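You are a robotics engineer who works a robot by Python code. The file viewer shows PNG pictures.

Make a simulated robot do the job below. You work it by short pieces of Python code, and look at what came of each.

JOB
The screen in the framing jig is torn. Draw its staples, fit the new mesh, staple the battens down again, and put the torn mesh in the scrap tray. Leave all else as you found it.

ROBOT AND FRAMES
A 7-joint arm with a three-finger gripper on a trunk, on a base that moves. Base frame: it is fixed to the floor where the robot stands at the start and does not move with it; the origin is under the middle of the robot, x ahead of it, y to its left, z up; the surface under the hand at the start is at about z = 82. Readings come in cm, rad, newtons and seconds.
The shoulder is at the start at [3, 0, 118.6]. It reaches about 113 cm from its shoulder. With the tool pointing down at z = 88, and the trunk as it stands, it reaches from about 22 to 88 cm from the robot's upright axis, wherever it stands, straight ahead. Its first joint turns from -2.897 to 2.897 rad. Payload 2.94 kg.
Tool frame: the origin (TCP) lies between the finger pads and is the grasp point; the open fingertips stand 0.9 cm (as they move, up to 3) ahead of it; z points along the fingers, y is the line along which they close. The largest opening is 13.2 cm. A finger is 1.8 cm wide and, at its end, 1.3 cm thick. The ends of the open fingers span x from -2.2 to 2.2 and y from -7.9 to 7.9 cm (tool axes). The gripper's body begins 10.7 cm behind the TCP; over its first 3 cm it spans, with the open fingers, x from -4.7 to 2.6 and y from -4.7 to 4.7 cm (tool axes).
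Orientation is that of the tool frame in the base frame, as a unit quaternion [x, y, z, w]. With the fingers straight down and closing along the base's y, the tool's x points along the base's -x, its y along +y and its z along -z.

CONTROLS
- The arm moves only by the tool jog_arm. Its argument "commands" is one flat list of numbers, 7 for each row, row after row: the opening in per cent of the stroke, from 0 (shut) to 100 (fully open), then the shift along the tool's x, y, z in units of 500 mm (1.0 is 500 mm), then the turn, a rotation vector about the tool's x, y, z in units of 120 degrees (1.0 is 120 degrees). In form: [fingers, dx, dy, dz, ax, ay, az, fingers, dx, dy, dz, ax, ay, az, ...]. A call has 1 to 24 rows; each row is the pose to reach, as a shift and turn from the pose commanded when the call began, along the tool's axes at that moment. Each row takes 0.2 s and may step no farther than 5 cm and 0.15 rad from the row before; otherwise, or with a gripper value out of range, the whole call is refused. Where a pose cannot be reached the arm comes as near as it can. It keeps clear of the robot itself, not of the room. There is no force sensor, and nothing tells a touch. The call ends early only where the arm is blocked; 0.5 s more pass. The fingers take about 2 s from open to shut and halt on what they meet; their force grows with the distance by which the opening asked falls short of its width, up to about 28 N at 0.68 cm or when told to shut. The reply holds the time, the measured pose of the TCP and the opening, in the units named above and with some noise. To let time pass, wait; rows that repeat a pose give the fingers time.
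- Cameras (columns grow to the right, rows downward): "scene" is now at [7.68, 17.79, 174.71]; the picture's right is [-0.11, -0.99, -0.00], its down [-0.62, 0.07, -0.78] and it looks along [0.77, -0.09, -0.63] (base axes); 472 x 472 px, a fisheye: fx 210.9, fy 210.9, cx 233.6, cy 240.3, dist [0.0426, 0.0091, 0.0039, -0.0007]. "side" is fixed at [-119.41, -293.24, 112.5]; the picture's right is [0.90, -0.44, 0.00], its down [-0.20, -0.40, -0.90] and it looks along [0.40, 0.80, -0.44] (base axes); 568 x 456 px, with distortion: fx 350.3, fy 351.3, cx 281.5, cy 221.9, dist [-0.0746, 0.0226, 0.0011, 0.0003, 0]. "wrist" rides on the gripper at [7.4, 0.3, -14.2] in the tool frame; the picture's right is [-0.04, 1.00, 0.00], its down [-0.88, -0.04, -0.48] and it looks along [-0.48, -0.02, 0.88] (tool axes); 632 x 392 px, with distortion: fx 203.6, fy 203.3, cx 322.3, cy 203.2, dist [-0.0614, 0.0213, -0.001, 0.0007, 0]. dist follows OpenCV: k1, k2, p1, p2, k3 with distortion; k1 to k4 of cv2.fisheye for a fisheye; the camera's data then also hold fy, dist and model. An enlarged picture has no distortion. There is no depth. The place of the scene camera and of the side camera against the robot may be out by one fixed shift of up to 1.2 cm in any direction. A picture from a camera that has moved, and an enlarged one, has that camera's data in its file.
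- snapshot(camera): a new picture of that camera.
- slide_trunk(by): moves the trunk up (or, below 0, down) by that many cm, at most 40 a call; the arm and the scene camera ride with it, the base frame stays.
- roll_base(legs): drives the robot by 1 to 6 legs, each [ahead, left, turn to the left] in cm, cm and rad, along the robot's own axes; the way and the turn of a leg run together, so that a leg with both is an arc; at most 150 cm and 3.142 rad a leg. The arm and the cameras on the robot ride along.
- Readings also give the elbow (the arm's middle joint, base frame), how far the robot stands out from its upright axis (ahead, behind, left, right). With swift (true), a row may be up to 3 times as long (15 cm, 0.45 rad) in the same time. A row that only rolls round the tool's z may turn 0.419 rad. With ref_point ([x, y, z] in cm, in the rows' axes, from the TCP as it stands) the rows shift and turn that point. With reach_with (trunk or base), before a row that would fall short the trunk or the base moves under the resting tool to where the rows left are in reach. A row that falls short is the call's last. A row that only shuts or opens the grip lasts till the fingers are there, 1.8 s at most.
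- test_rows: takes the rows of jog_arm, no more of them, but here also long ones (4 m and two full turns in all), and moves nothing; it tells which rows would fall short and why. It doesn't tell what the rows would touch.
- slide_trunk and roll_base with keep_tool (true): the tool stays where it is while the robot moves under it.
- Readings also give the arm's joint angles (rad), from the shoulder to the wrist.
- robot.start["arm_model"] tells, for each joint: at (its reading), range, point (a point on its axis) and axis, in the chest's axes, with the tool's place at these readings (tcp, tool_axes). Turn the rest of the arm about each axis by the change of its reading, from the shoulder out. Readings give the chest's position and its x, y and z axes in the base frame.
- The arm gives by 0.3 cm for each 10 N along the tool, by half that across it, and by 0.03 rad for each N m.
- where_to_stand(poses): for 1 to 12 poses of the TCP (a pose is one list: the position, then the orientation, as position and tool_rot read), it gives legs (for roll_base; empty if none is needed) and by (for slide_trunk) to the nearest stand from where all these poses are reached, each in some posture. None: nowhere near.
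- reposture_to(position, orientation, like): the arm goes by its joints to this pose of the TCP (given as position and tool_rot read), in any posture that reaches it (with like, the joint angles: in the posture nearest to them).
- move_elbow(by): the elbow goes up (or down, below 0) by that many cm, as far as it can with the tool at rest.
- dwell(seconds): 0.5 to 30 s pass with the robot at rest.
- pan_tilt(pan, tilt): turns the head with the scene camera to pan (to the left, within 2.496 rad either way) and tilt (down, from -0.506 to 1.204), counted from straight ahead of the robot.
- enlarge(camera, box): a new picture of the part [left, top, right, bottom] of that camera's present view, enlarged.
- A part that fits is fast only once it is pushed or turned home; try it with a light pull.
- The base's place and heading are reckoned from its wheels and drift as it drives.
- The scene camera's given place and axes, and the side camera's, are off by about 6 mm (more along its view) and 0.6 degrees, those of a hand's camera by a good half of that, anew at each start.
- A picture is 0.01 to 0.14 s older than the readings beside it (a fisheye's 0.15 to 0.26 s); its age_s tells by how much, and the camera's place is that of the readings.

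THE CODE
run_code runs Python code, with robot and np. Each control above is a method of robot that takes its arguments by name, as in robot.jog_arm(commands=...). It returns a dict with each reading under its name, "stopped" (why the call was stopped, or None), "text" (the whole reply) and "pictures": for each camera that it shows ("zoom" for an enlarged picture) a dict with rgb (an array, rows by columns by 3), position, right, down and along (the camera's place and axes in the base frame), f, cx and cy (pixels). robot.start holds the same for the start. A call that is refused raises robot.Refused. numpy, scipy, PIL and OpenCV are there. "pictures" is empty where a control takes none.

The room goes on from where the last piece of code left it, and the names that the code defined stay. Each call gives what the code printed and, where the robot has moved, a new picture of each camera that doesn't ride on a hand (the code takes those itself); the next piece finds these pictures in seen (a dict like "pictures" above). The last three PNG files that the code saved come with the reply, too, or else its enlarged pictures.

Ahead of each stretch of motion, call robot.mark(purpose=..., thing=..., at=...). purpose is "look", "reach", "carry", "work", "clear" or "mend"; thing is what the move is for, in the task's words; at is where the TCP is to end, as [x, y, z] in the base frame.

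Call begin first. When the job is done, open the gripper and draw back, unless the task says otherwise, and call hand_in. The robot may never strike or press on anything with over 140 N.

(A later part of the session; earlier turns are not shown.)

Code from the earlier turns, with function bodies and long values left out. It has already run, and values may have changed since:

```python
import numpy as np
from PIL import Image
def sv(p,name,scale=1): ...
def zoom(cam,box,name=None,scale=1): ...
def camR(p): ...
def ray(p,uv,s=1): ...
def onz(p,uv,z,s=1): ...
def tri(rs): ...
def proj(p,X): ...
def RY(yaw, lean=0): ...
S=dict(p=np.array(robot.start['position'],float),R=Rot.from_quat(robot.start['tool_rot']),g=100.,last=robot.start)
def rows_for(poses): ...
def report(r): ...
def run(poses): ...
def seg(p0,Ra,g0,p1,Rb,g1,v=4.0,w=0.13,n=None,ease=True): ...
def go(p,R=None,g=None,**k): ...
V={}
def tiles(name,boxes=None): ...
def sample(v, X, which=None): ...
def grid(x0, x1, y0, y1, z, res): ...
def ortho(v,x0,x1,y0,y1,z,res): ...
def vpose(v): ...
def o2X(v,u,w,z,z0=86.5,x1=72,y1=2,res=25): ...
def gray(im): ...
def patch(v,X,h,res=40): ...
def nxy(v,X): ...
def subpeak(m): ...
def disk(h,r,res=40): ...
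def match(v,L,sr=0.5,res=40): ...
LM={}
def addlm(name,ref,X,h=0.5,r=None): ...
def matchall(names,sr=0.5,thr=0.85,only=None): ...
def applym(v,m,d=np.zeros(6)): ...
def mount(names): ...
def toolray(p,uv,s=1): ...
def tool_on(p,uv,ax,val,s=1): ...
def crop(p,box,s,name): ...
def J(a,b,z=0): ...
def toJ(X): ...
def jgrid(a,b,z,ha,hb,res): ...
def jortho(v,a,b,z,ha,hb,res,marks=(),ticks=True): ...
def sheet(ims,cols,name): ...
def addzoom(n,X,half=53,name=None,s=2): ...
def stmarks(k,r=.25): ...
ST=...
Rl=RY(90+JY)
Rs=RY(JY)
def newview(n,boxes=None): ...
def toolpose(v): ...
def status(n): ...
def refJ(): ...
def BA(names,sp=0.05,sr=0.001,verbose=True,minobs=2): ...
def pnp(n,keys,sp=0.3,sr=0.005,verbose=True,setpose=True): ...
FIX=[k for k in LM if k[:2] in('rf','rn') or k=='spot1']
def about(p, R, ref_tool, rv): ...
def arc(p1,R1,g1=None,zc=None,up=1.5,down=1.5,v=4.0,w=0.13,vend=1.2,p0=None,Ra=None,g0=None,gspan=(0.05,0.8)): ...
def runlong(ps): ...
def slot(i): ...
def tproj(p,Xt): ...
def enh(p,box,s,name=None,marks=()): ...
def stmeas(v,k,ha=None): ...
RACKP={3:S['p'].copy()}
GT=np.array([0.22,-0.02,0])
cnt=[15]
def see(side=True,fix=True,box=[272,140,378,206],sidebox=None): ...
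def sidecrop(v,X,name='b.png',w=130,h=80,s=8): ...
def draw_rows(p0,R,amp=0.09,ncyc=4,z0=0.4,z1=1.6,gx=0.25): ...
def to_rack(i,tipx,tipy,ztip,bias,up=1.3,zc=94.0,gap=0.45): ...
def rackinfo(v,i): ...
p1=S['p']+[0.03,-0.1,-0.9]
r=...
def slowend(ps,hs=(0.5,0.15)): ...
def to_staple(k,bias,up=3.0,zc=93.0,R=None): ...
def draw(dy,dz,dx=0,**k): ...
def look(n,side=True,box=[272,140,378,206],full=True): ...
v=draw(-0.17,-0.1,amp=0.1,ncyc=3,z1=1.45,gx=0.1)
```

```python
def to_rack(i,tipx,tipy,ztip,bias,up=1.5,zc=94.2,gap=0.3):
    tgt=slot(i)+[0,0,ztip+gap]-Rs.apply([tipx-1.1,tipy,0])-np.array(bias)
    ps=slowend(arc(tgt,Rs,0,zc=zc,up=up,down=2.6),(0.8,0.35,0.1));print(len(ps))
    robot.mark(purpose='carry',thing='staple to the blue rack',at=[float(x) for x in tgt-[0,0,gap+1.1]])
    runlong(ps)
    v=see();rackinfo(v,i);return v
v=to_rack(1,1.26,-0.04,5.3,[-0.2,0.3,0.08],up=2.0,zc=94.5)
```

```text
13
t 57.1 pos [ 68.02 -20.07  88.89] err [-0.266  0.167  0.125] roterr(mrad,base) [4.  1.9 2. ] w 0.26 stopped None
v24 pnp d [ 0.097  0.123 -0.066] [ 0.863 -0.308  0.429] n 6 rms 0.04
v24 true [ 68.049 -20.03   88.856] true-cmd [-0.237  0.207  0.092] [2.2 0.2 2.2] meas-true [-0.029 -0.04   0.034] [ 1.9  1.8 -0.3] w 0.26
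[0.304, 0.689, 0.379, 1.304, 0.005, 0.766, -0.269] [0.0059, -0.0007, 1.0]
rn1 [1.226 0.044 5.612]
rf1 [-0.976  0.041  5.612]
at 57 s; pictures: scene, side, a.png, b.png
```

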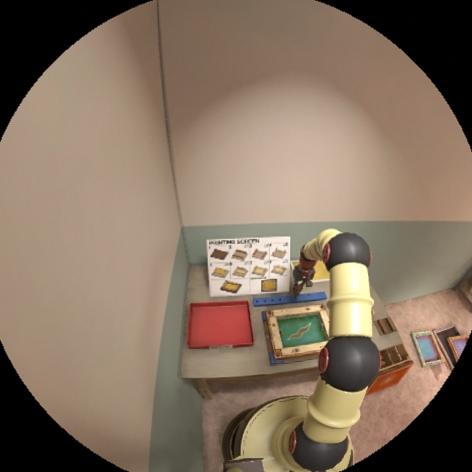

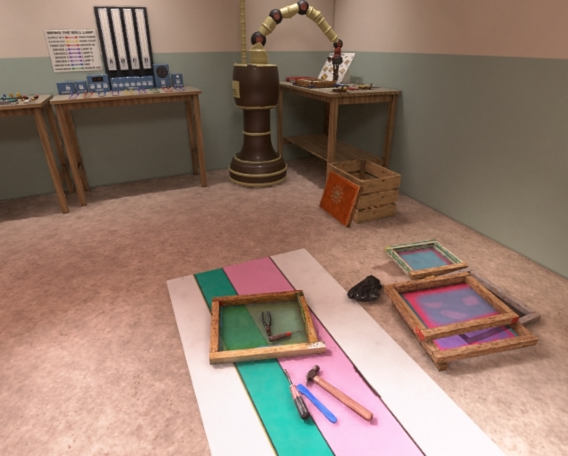

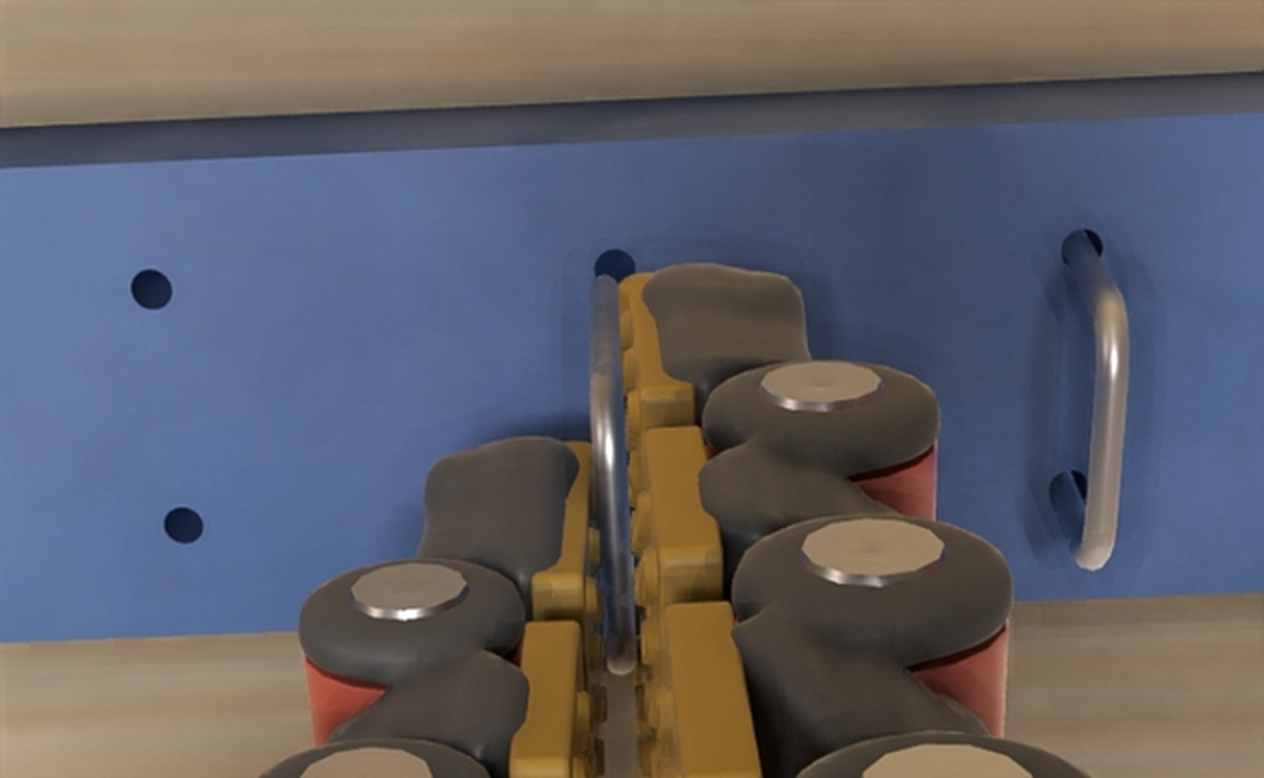

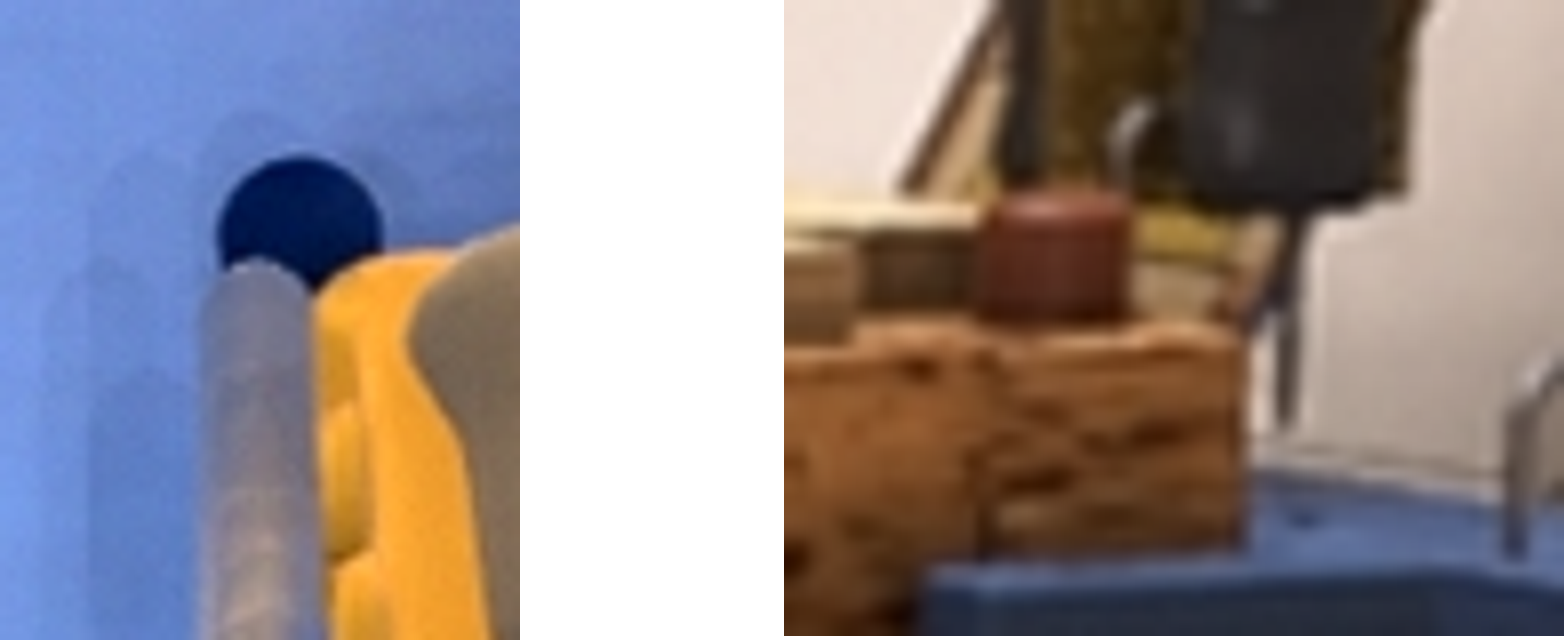

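```python
def rack_in(i,dx,dy,gap,depth=1.05):
    p0=S['p']+Rs.apply([dx,dy,0])
    r=run([(p0+[0,0,-0.15],Rs,0),(p0+[0,0,-gap-0.1],Rs,0),(p0+[0,0,-gap-0.4],Rs,0)])
    v=see()
    hz=v['Rt'].inv().apply(LM[f'rn{i}']['X']-v['pt'])
    ok=(v['pt'][2]-S['p'][2])<0.25
    print('hole in tool',hz,'ok',ok)
    if ok:
        p1=p0+[0,0,-gap-depth]
        run([((S['p']+p1)/2,Rs,0),(p1,Rs,0),(p1,Rs,9)])
        RACKP[i]=S['p'].copy();v=see()
    rackinfo(v,i);return v
v=rack_in(1,-0.02,0.05,0.3)
```

```text
t 57.9 pos [ 68.07 -20.02  88.1 ] err [-0.238  0.168  0.035] roterr(mrad,base) [4.  1.9 2. ] w 0.26 stopped None
v25 pnp d [0.037 0.078 0.034] [-0.062 -0.192  1.166] n 6 rms 0.06
v25 true [ 68.162 -19.92   88.099] true-cmd [-0.145  0.268  0.034] [2.1 1.2 1.6] meas-true [-0.092 -0.1    0.001] [1.9 0.7 0.3] w 0.26
[0.302, 0.7, 0.382, 1.299, 0.005, 0.756, -0.267] [0.006, -0.0008, 1.0]
hole in tool [ 1.331 -0.069  4.856] ok True
t 59.0 pos [ 68.3  -20.04  87.51] err [-0.008  0.148  0.095] roterr(mrad,base) [6.  1.9 2. ] w 1.19 stopped None
v26 pnp d [ 0.042  0.051 -0.013] [ 0.403 -0.258  0.289] n 6 rms 0.05
v26 true [ 68.21  -19.896  87.537] true-cmd [-0.098  0.291  0.122] [2.8 3.2 1.6] meas-true [ 0.09  -0.144 -0.027] [ 3.2 -1.3  0.3] w 1.19
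[0.302, 0.71, 0.384, 1.293, 0.007, 0.752, -0.267] [0.0059, -0.0007, 1.0]
rn1 [ 1.369 -0.096  4.296]
rf1 [-0.833 -0.097  4.29 ]
at 59 s; pictures: scene, side, a.png, b.png
```

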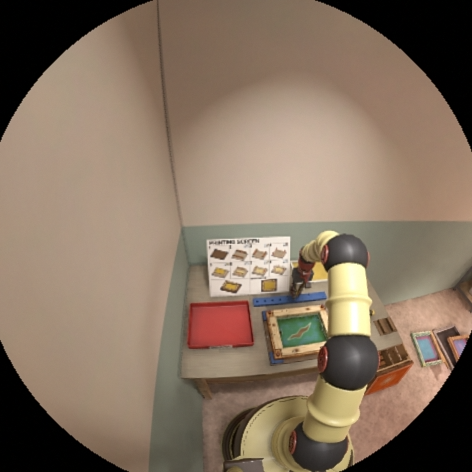

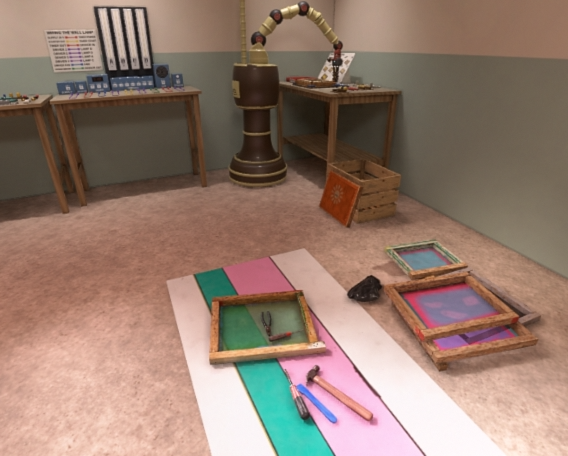

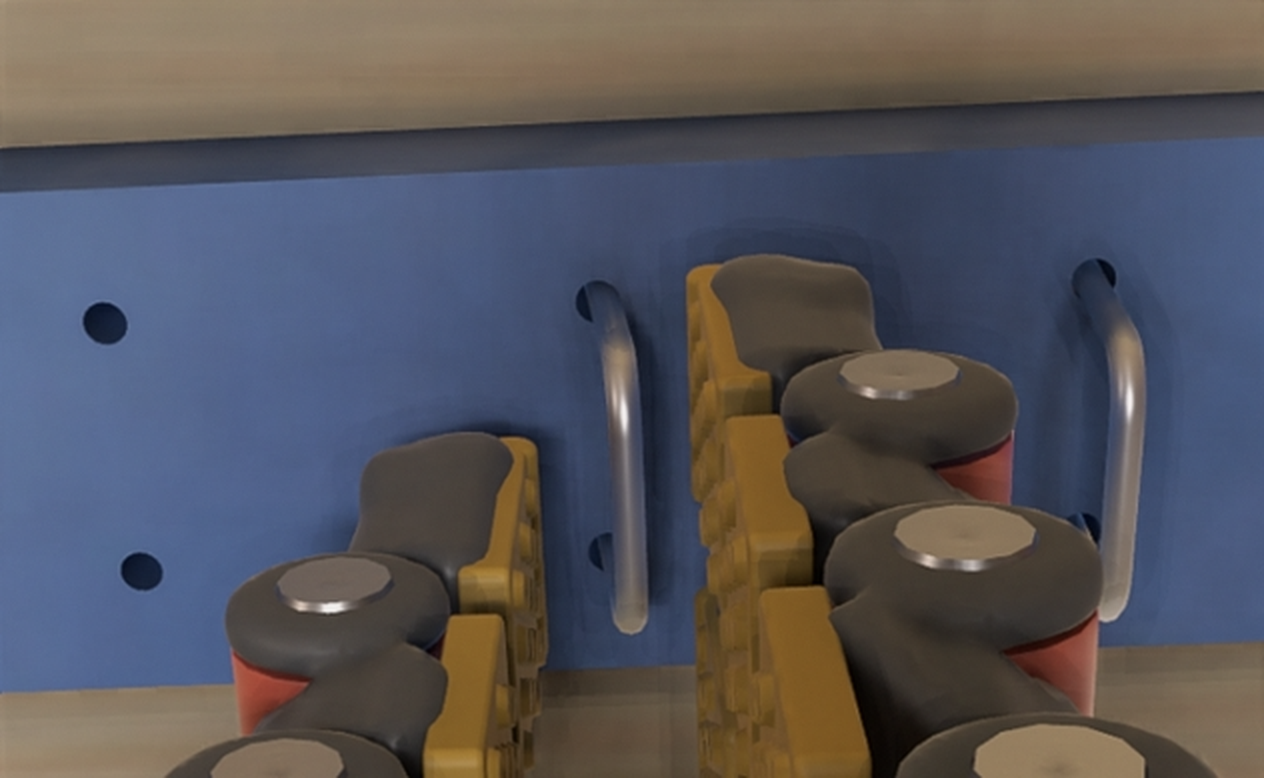

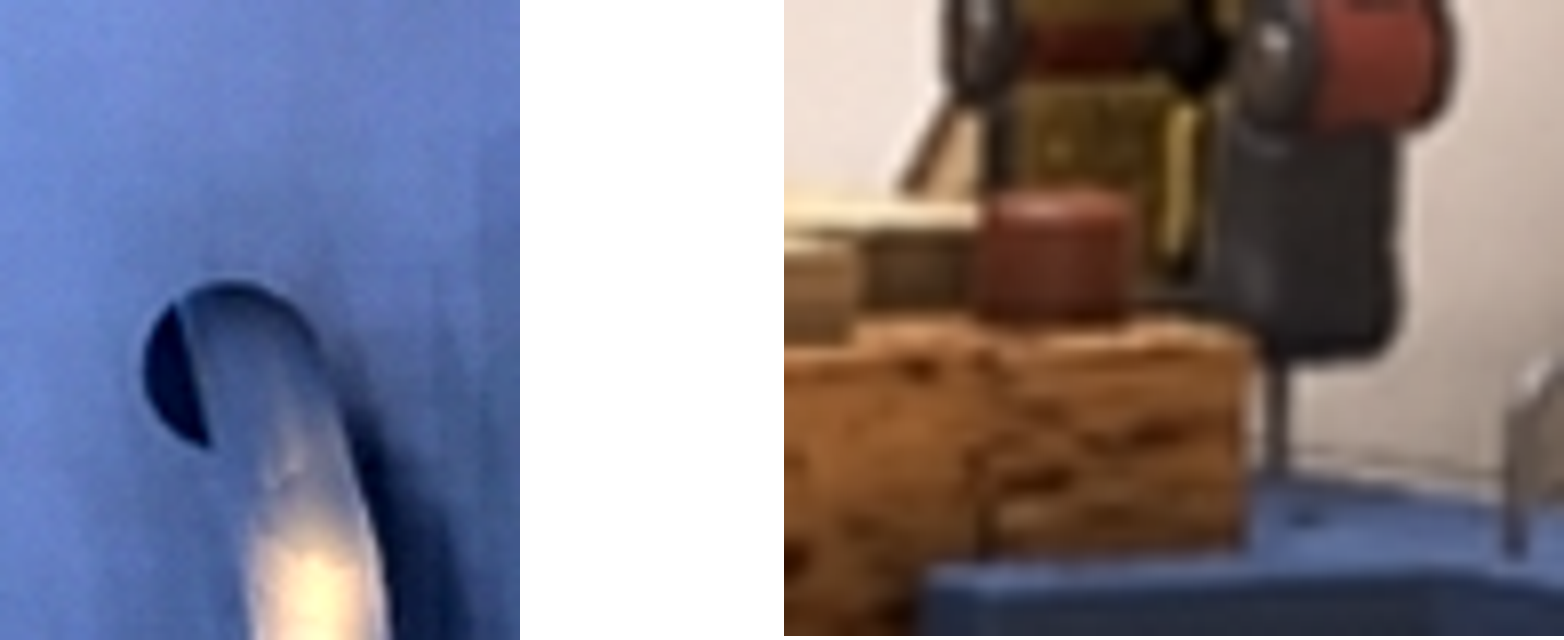

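```python
ST['NL']=[-10.58,6.47,1]
v=to_staple('NL',[-0.12,0.22,0.06],zc=93.5)
```

```text
17
t 63.6 pos [ 38.13 -10.13  89.97] err [-0.182  0.142 -0.02 ] roterr(mrad,base) [-1.4 -1.4  0.4] w 1.19 stopped None
Traceback (most recent call last):
  File "code38", line 12, in to_staple
    v=see();sidecrop(v,J(*ST[k][:2],87),w=180,s=6)
  File "code31", line 14, in see
    if fix: pnp(n,FIX,0.1,0.0015)
            ~~~^^^^^^^^^^^^^^^^^^
  File "code19", line 9, in pnp
    s=least_squares(f,np.zeros(6),x_scale=[.01]*3+[.0005]*3)
  File "code19", line 6, in f
    C,Rc=applym(v,CAL['m'],d);c=(X-C)@Rc;e=(c[:,:2]/c[:,2:]-O)*F[:,None]/0.3
                                 ~^~
ValueError: operands could not be broadcast together with shapes (0,) (3,)
at 64 s; pictures: scene, side, a.png
```

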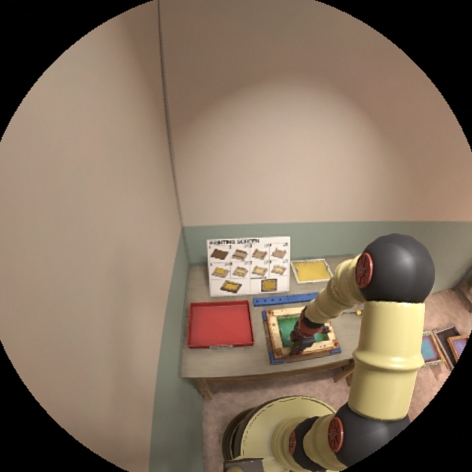

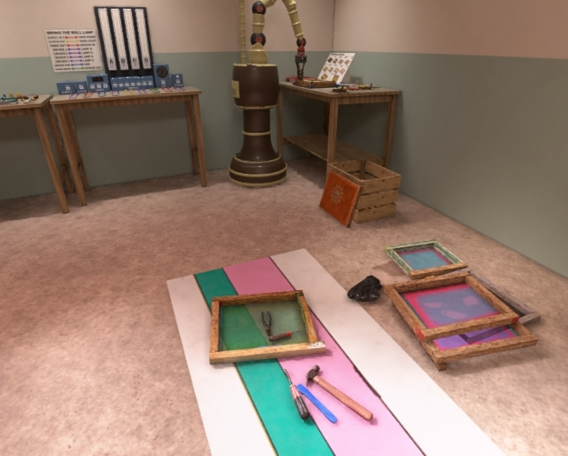

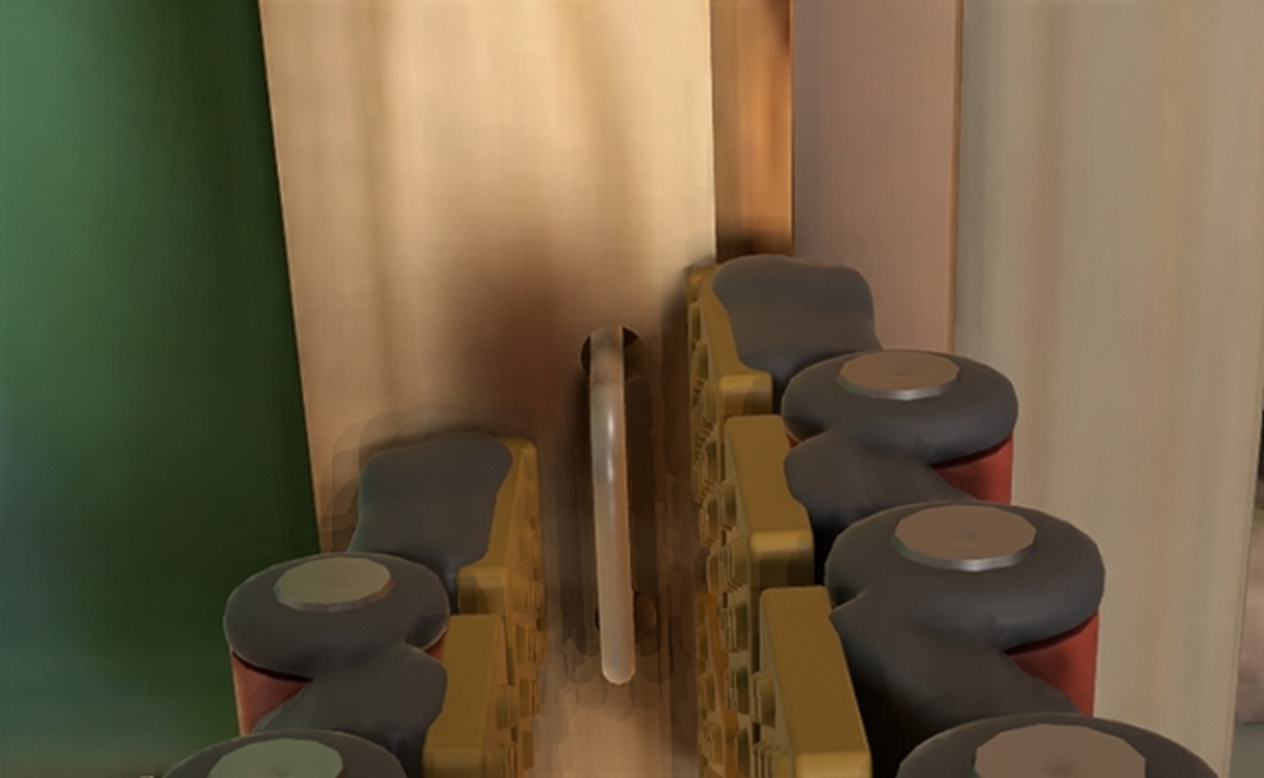

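```python
def see(side=True,fix=True,box=[272,140,378,206],sidebox=None):
    n='v%d'%cnt[0];cnt[0]+=1
    v=look(n,side=side,box=box)
    matchall([n],0.5,only=FIX)
    if fix and sum(n in LM[k]['obs'] for k in FIX)>=3: pnp(n,FIX,0.08,0.0012)
    v['name']=n;v['pt'],v['Rt']=status(n);print(S['last']['joint angles'],S['last']['chest axes'][2])
    return v
v=draw(-0.02,0.0,amp=0.1,ncyc=3,z1=1.45,gx=0.2)
```

```text
t 68.2 pos [ 38.18 -10.24  91.67] err [-0.152  0.033  0.23 ] roterr(mrad,base) [-1.3  4.3  0.4] w 0.26 stopped None
v28 true [ 38.197 -10.3    91.687] true-cmd [-0.135 -0.027  0.247] [-0.8  2.1 -1. ] meas-true [-0.017  0.06  -0.017] [-0.5  2.2  1.4] w 0.26
[0.283, 0.113, 0.515, 2.185, -0.002, 0.326, -1.81] [0.0034, -0.0003, 1.0]
at 68 s; pictures: scene, side, a.png, b.png
```

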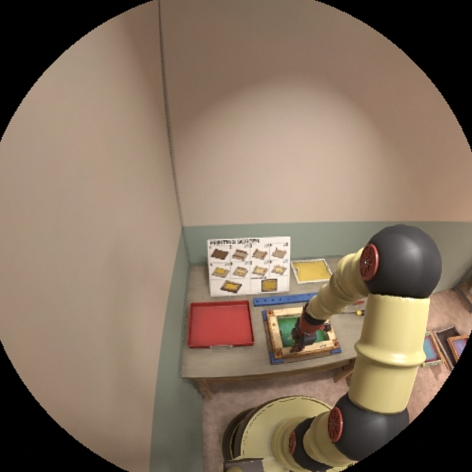

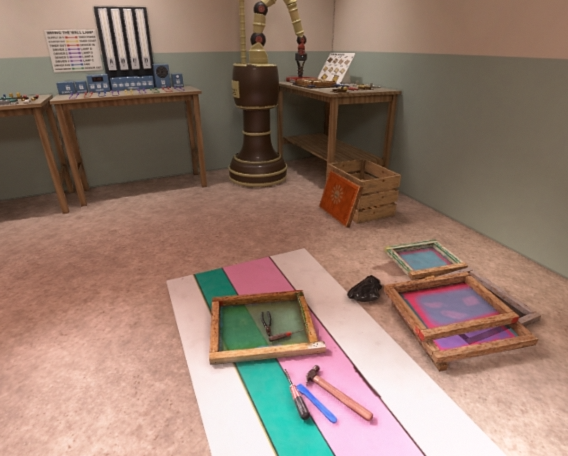

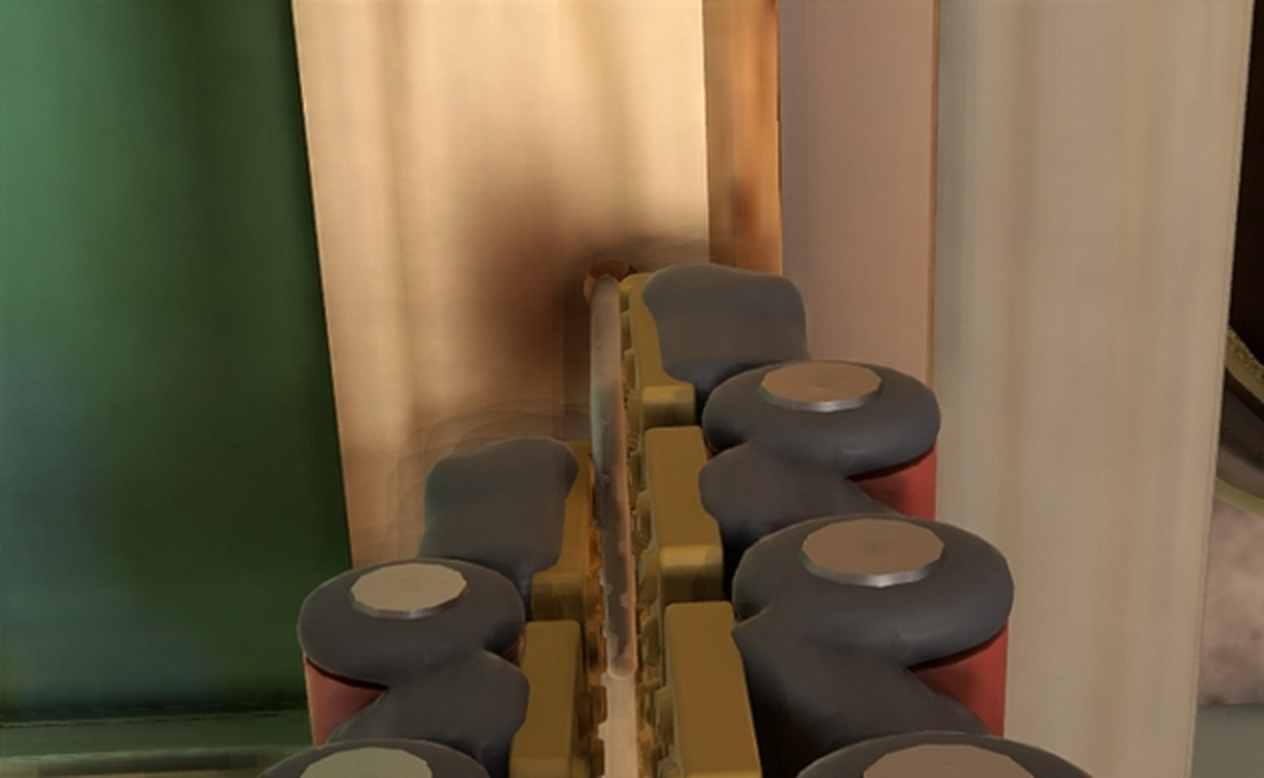

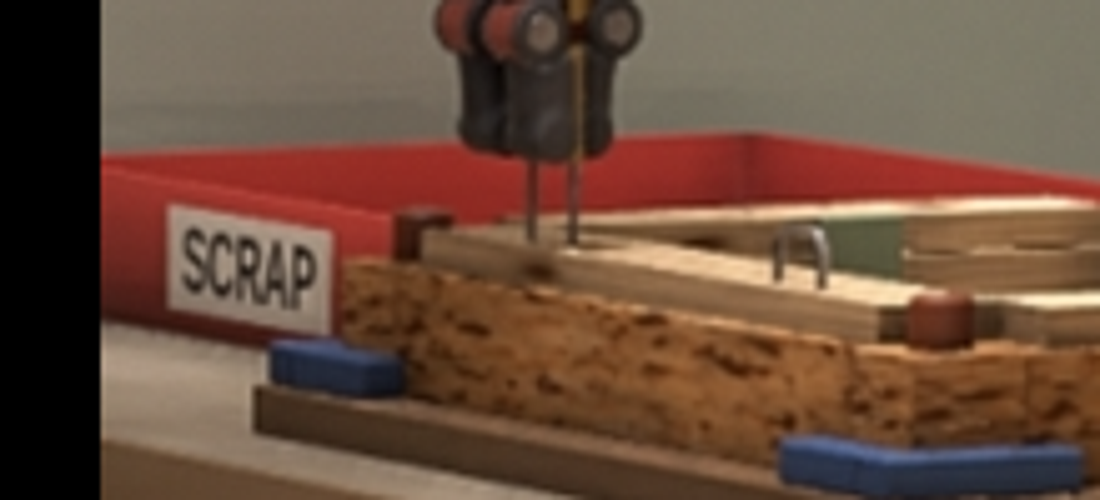

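```python
zoom('scene',[255,298,333,372],'a.png',2)
sv(v['full'],'b.png',2)
sheet([Image.fromarray(V[n]['side']['rgb']).crop((20,225,260,300)).resize((1200,375),Image.BICUBIC) for n in('v23','v26','v28')],1,'c.png')
```

```text
at 68 s; pictures: a.png, b.png, c.png
```

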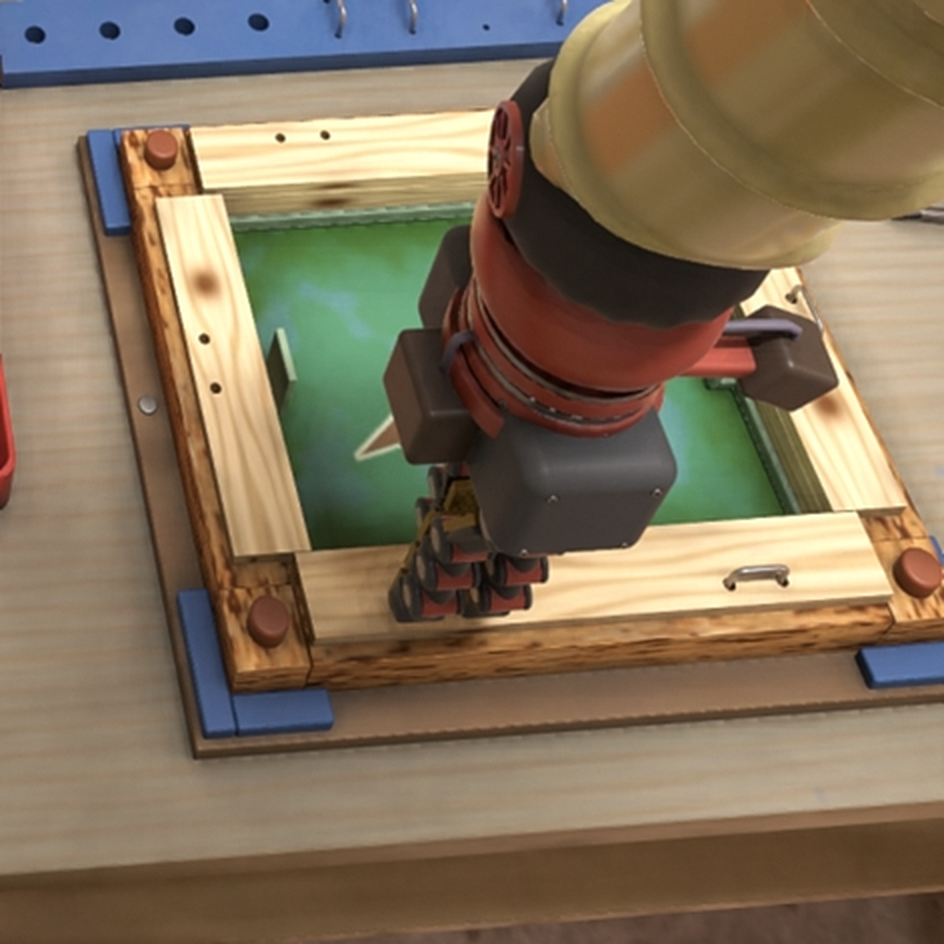

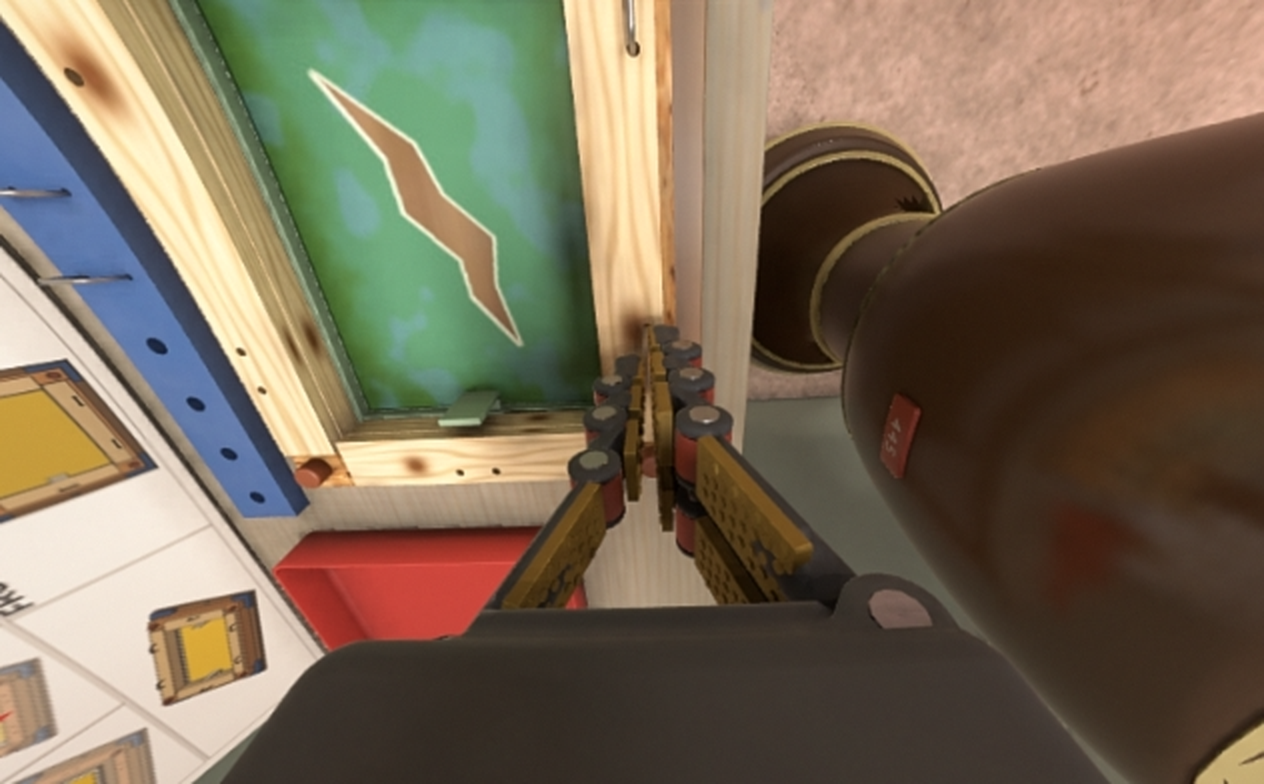

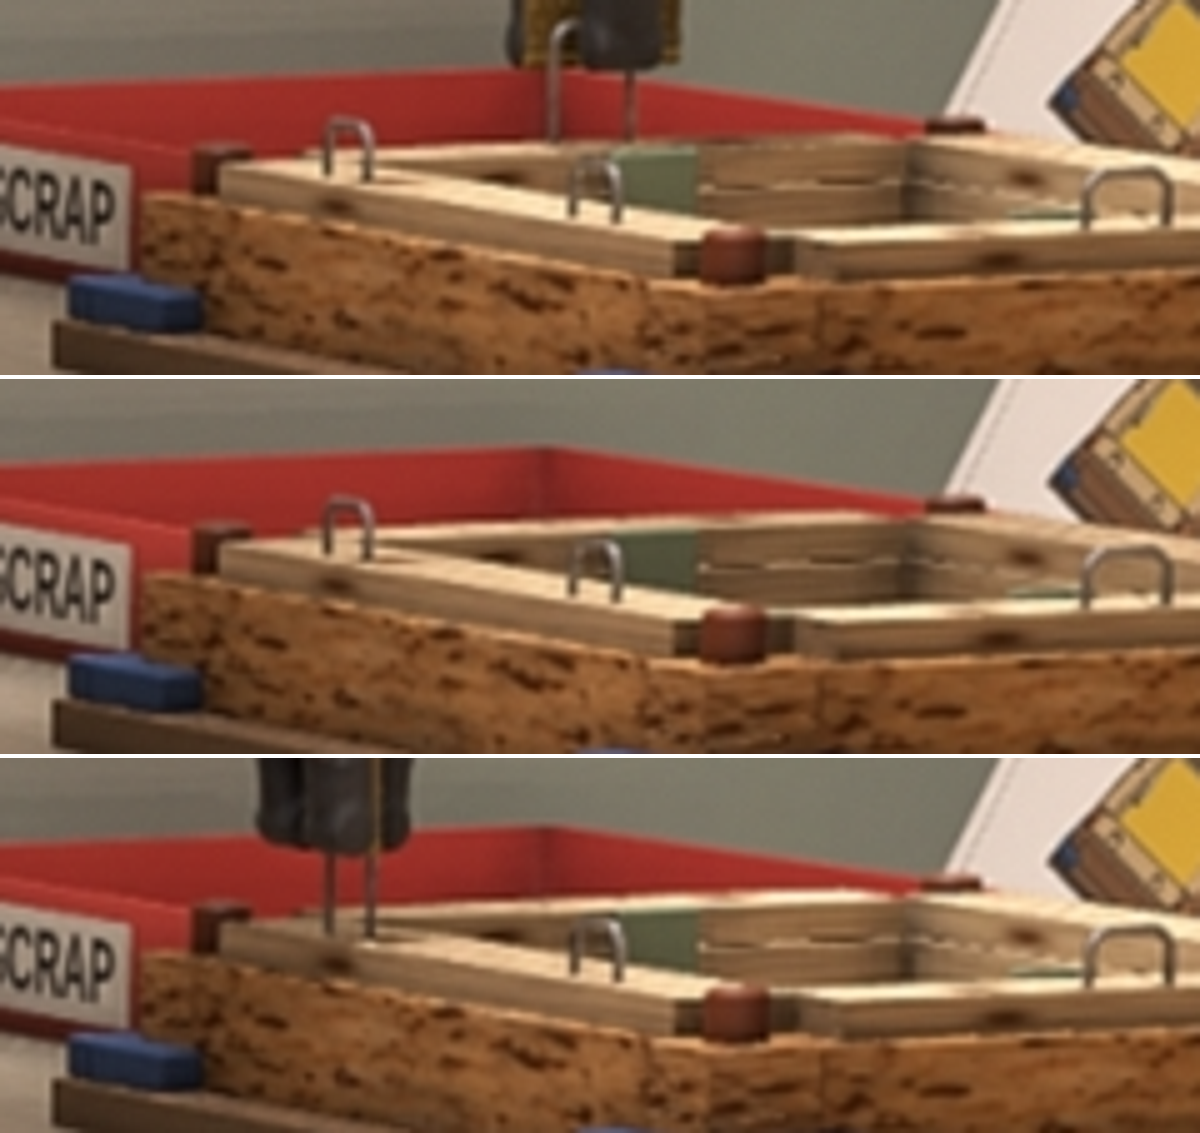

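```python
v=to_rack(2,1.26,-0.03,5.28,[-0.19,0.27,0.08],up=1.7,zc=95.0)
```

```text
19
t 72.7 pos [ 68.07 -24.2   88.91] err [-0.048  0.013  0.165] roterr(mrad,base) [ 2. -0. -0.] w 0.26 stopped None
v29 pnp d [ 0.072  0.105 -0.034] [ 0.606 -0.328  0.231] n 5 rms 0.06
v29 true [ 68.054 -24.012  88.89 ] true-cmd [-0.064  0.201  0.145] [ 0.7 -1.2  1.9] meas-true [ 0.016 -0.188  0.02 ] [ 1.3  1.2 -1.9] w 0.26
[0.358, 0.754, 0.286, 1.321, 0.002, 0.773, -0.318] [0.006, -0.0011, 1.0]
rn2 [1.396 0.032 5.643]
rf2 [-0.805  0.028  5.646]
at 73 s; pictures: scene, side, a.png, b.png
```

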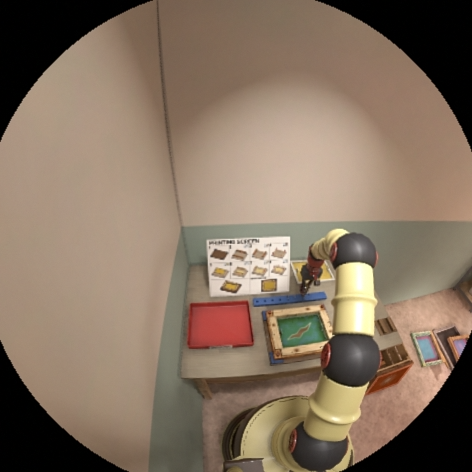

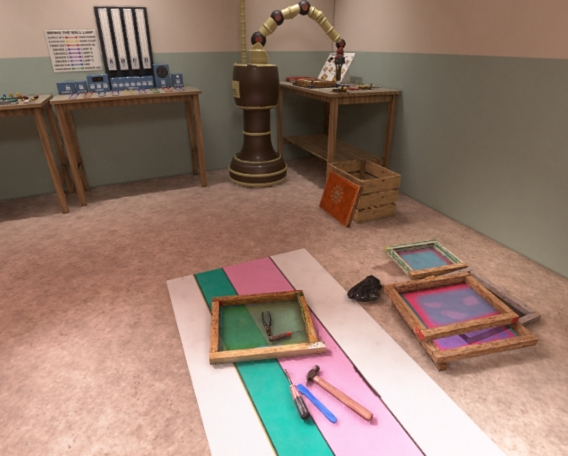

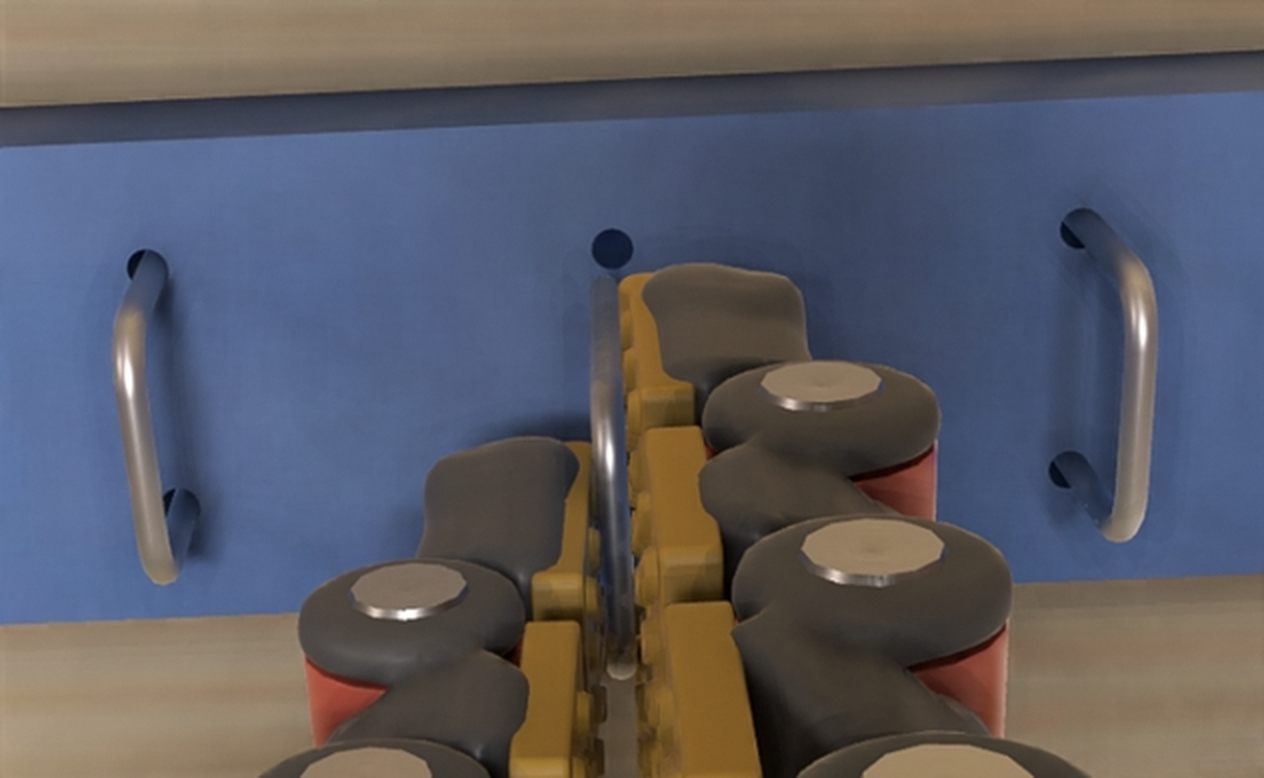

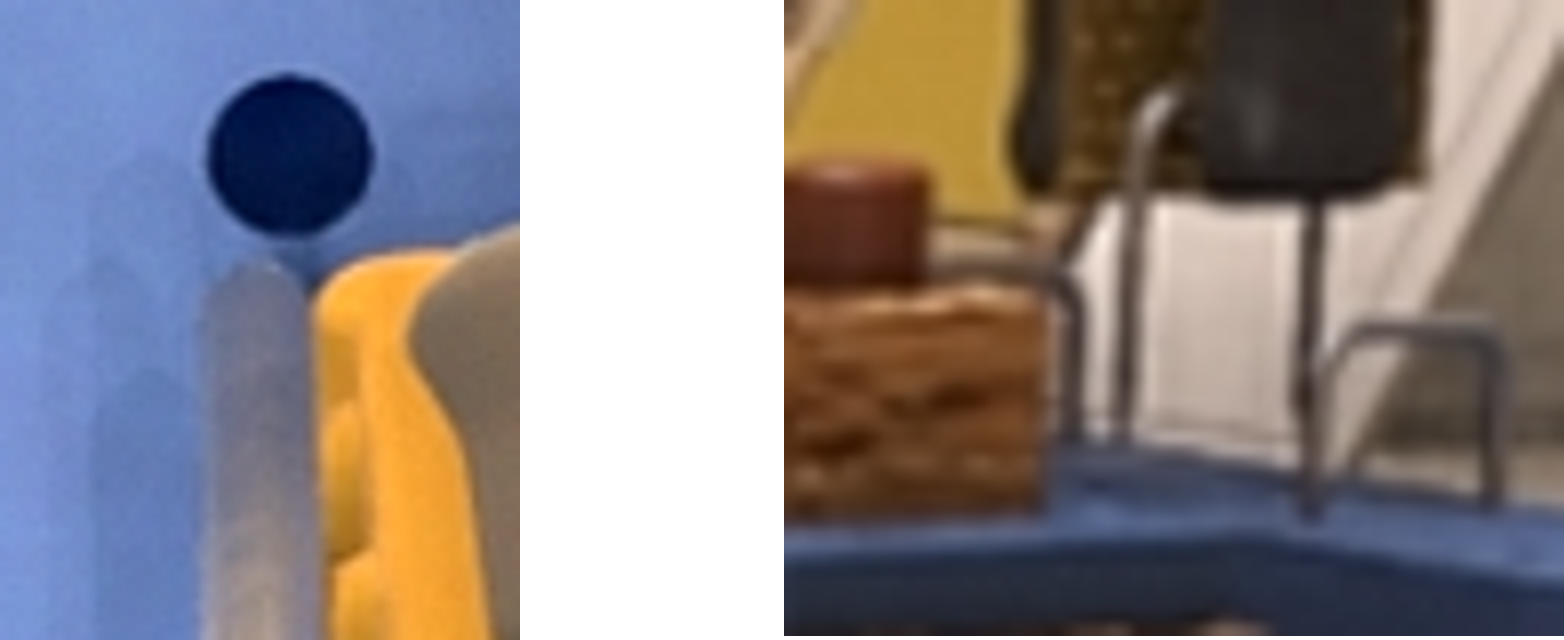

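```python
v=rack_in(2,0.09,0.03,0.33)
```

```text
t 73.7 pos [ 67.98 -24.13  88.09] err [-0.05   0.049  0.075] roterr(mrad,base) [ 2. -2. -0.] w 0.26 stopped None
v30 pnp d [ 0.064  0.108 -0.076] [ 0.733 -0.136  0.479] n 4 rms 0.06
v30 true [ 67.972 -23.879  88.126] true-cmd [-0.057  0.301  0.112] [ 0.1 -1.1  0.2] meas-true [ 0.008 -0.251 -0.036] [ 1.8 -1.  -0.3] w 0.26
[0.356, 0.761, 0.291, 1.321, 0.002, 0.761, -0.318] [0.006, -0.0011, 1.0]
hole in tool [ 1.307 -0.097  4.88 ] ok True
t 74.8 pos [ 68.02 -24.01  87.51] err [-0.01   0.169  0.145] roterr(mrad,base) [ 2. -2. -0.] w 1.19 stopped None
v31 pnp d [ 0.068  0.144 -0.066] [ 0.909 -0.226  0.063] n 4 rms 0.07
v31 true [ 67.913 -23.838  87.546] true-cmd [-0.116  0.341  0.181] [-1.6 -2.2  1.5] meas-true [ 0.107 -0.172 -0.036] [ 3.6  0.2 -1.6] w 1.19
[0.356, 0.766, 0.295, 1.319, 0.002, 0.752, -0.316] [0.0059, -0.001, 1.0]
rn2 [ 1.251 -0.126  4.299]
rf2 [-0.95  -0.129  4.303]
at 75 s; pictures: scene, side, a.png, b.png
```

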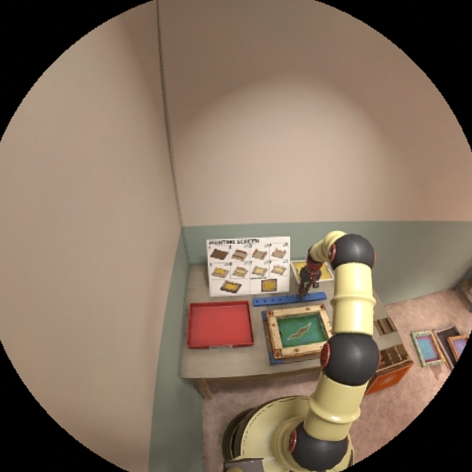

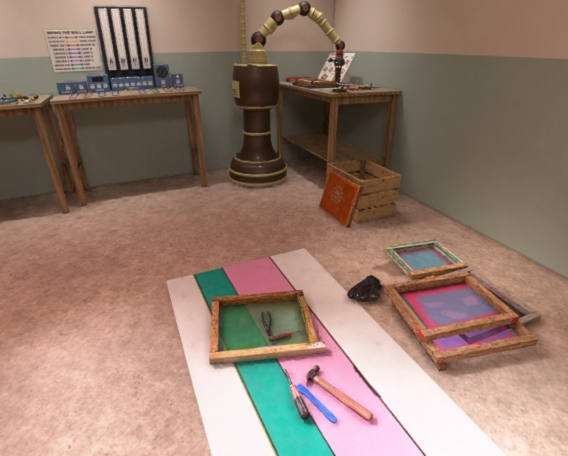

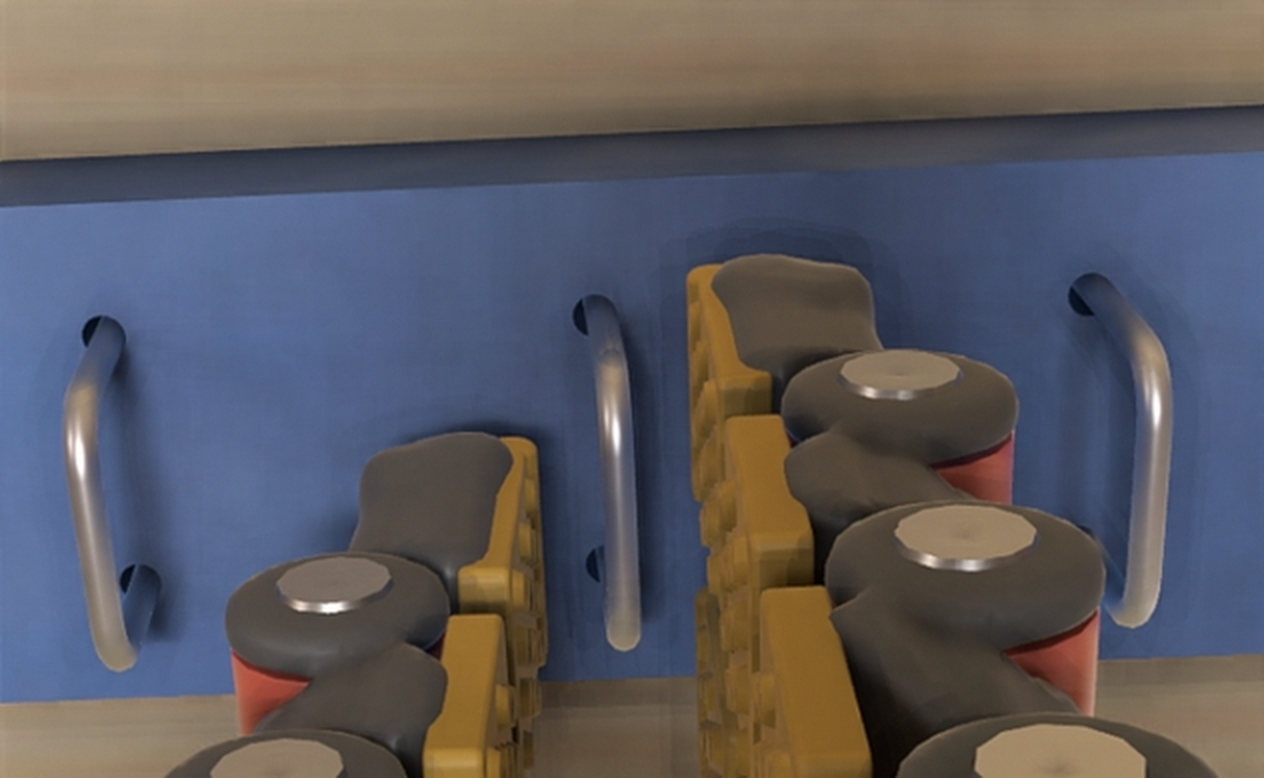

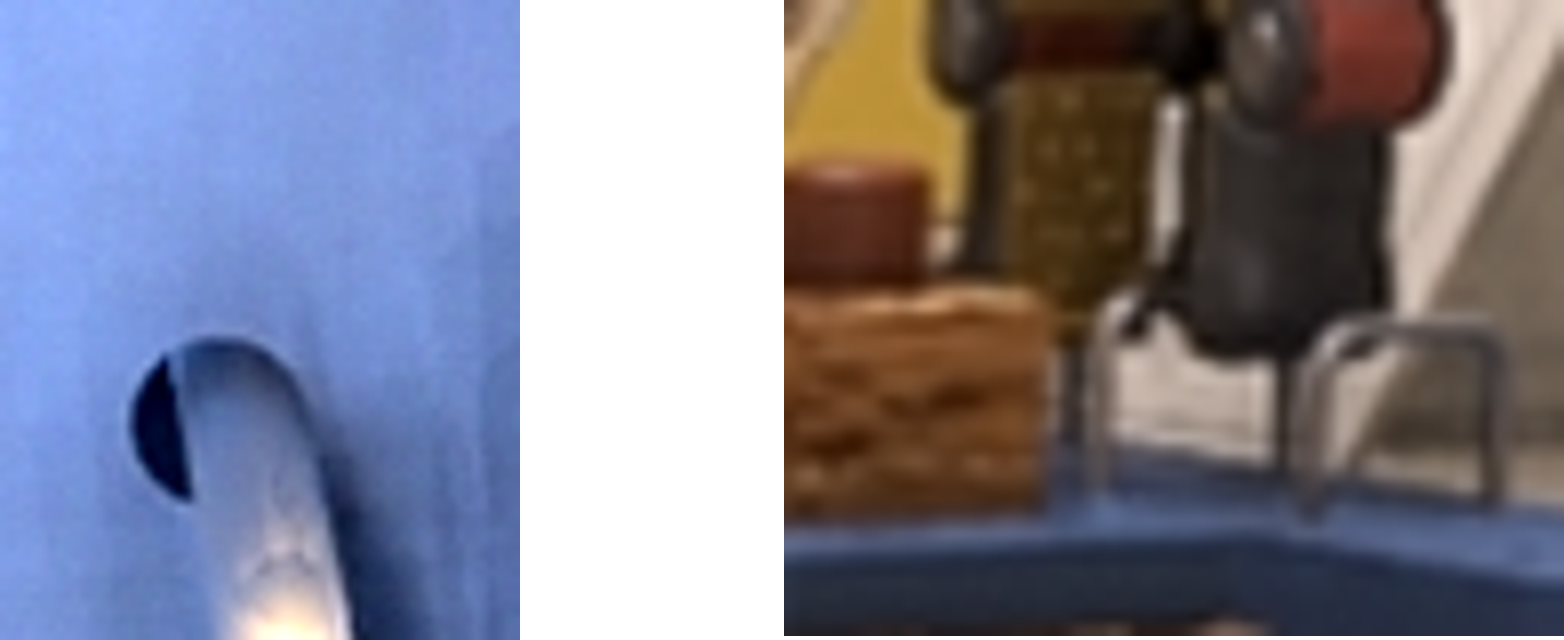

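```python
ST['NR']=[-10.55,-6.55,1]
v=to_staple('NR',[-0.12,0.15,0.06],zc=93.5)
```

```text
16
t 78.5 pos [ 37.65 -23.21  90.18] err [-0.172  0.003  0.19 ] roterr(mrad,base) [2.9 2.8 0.4] w 1.19 stopped None
v32 true [ 37.844 -23.172  90.223] true-cmd [0.022 0.041 0.233] [ 3.8 -0.5  1.9] meas-true [-0.194 -0.038 -0.043] [-0.9  3.3 -1.6] w 1.19
[0.593, 0.192, 0.557, 2.021, 0.01, 0.374, -2.133] [0.0033, -0.0009, 1.0]
staple in tool [0.129 0.128 3.362]
at 78 s; pictures: scene, side, a.png, b.png
```

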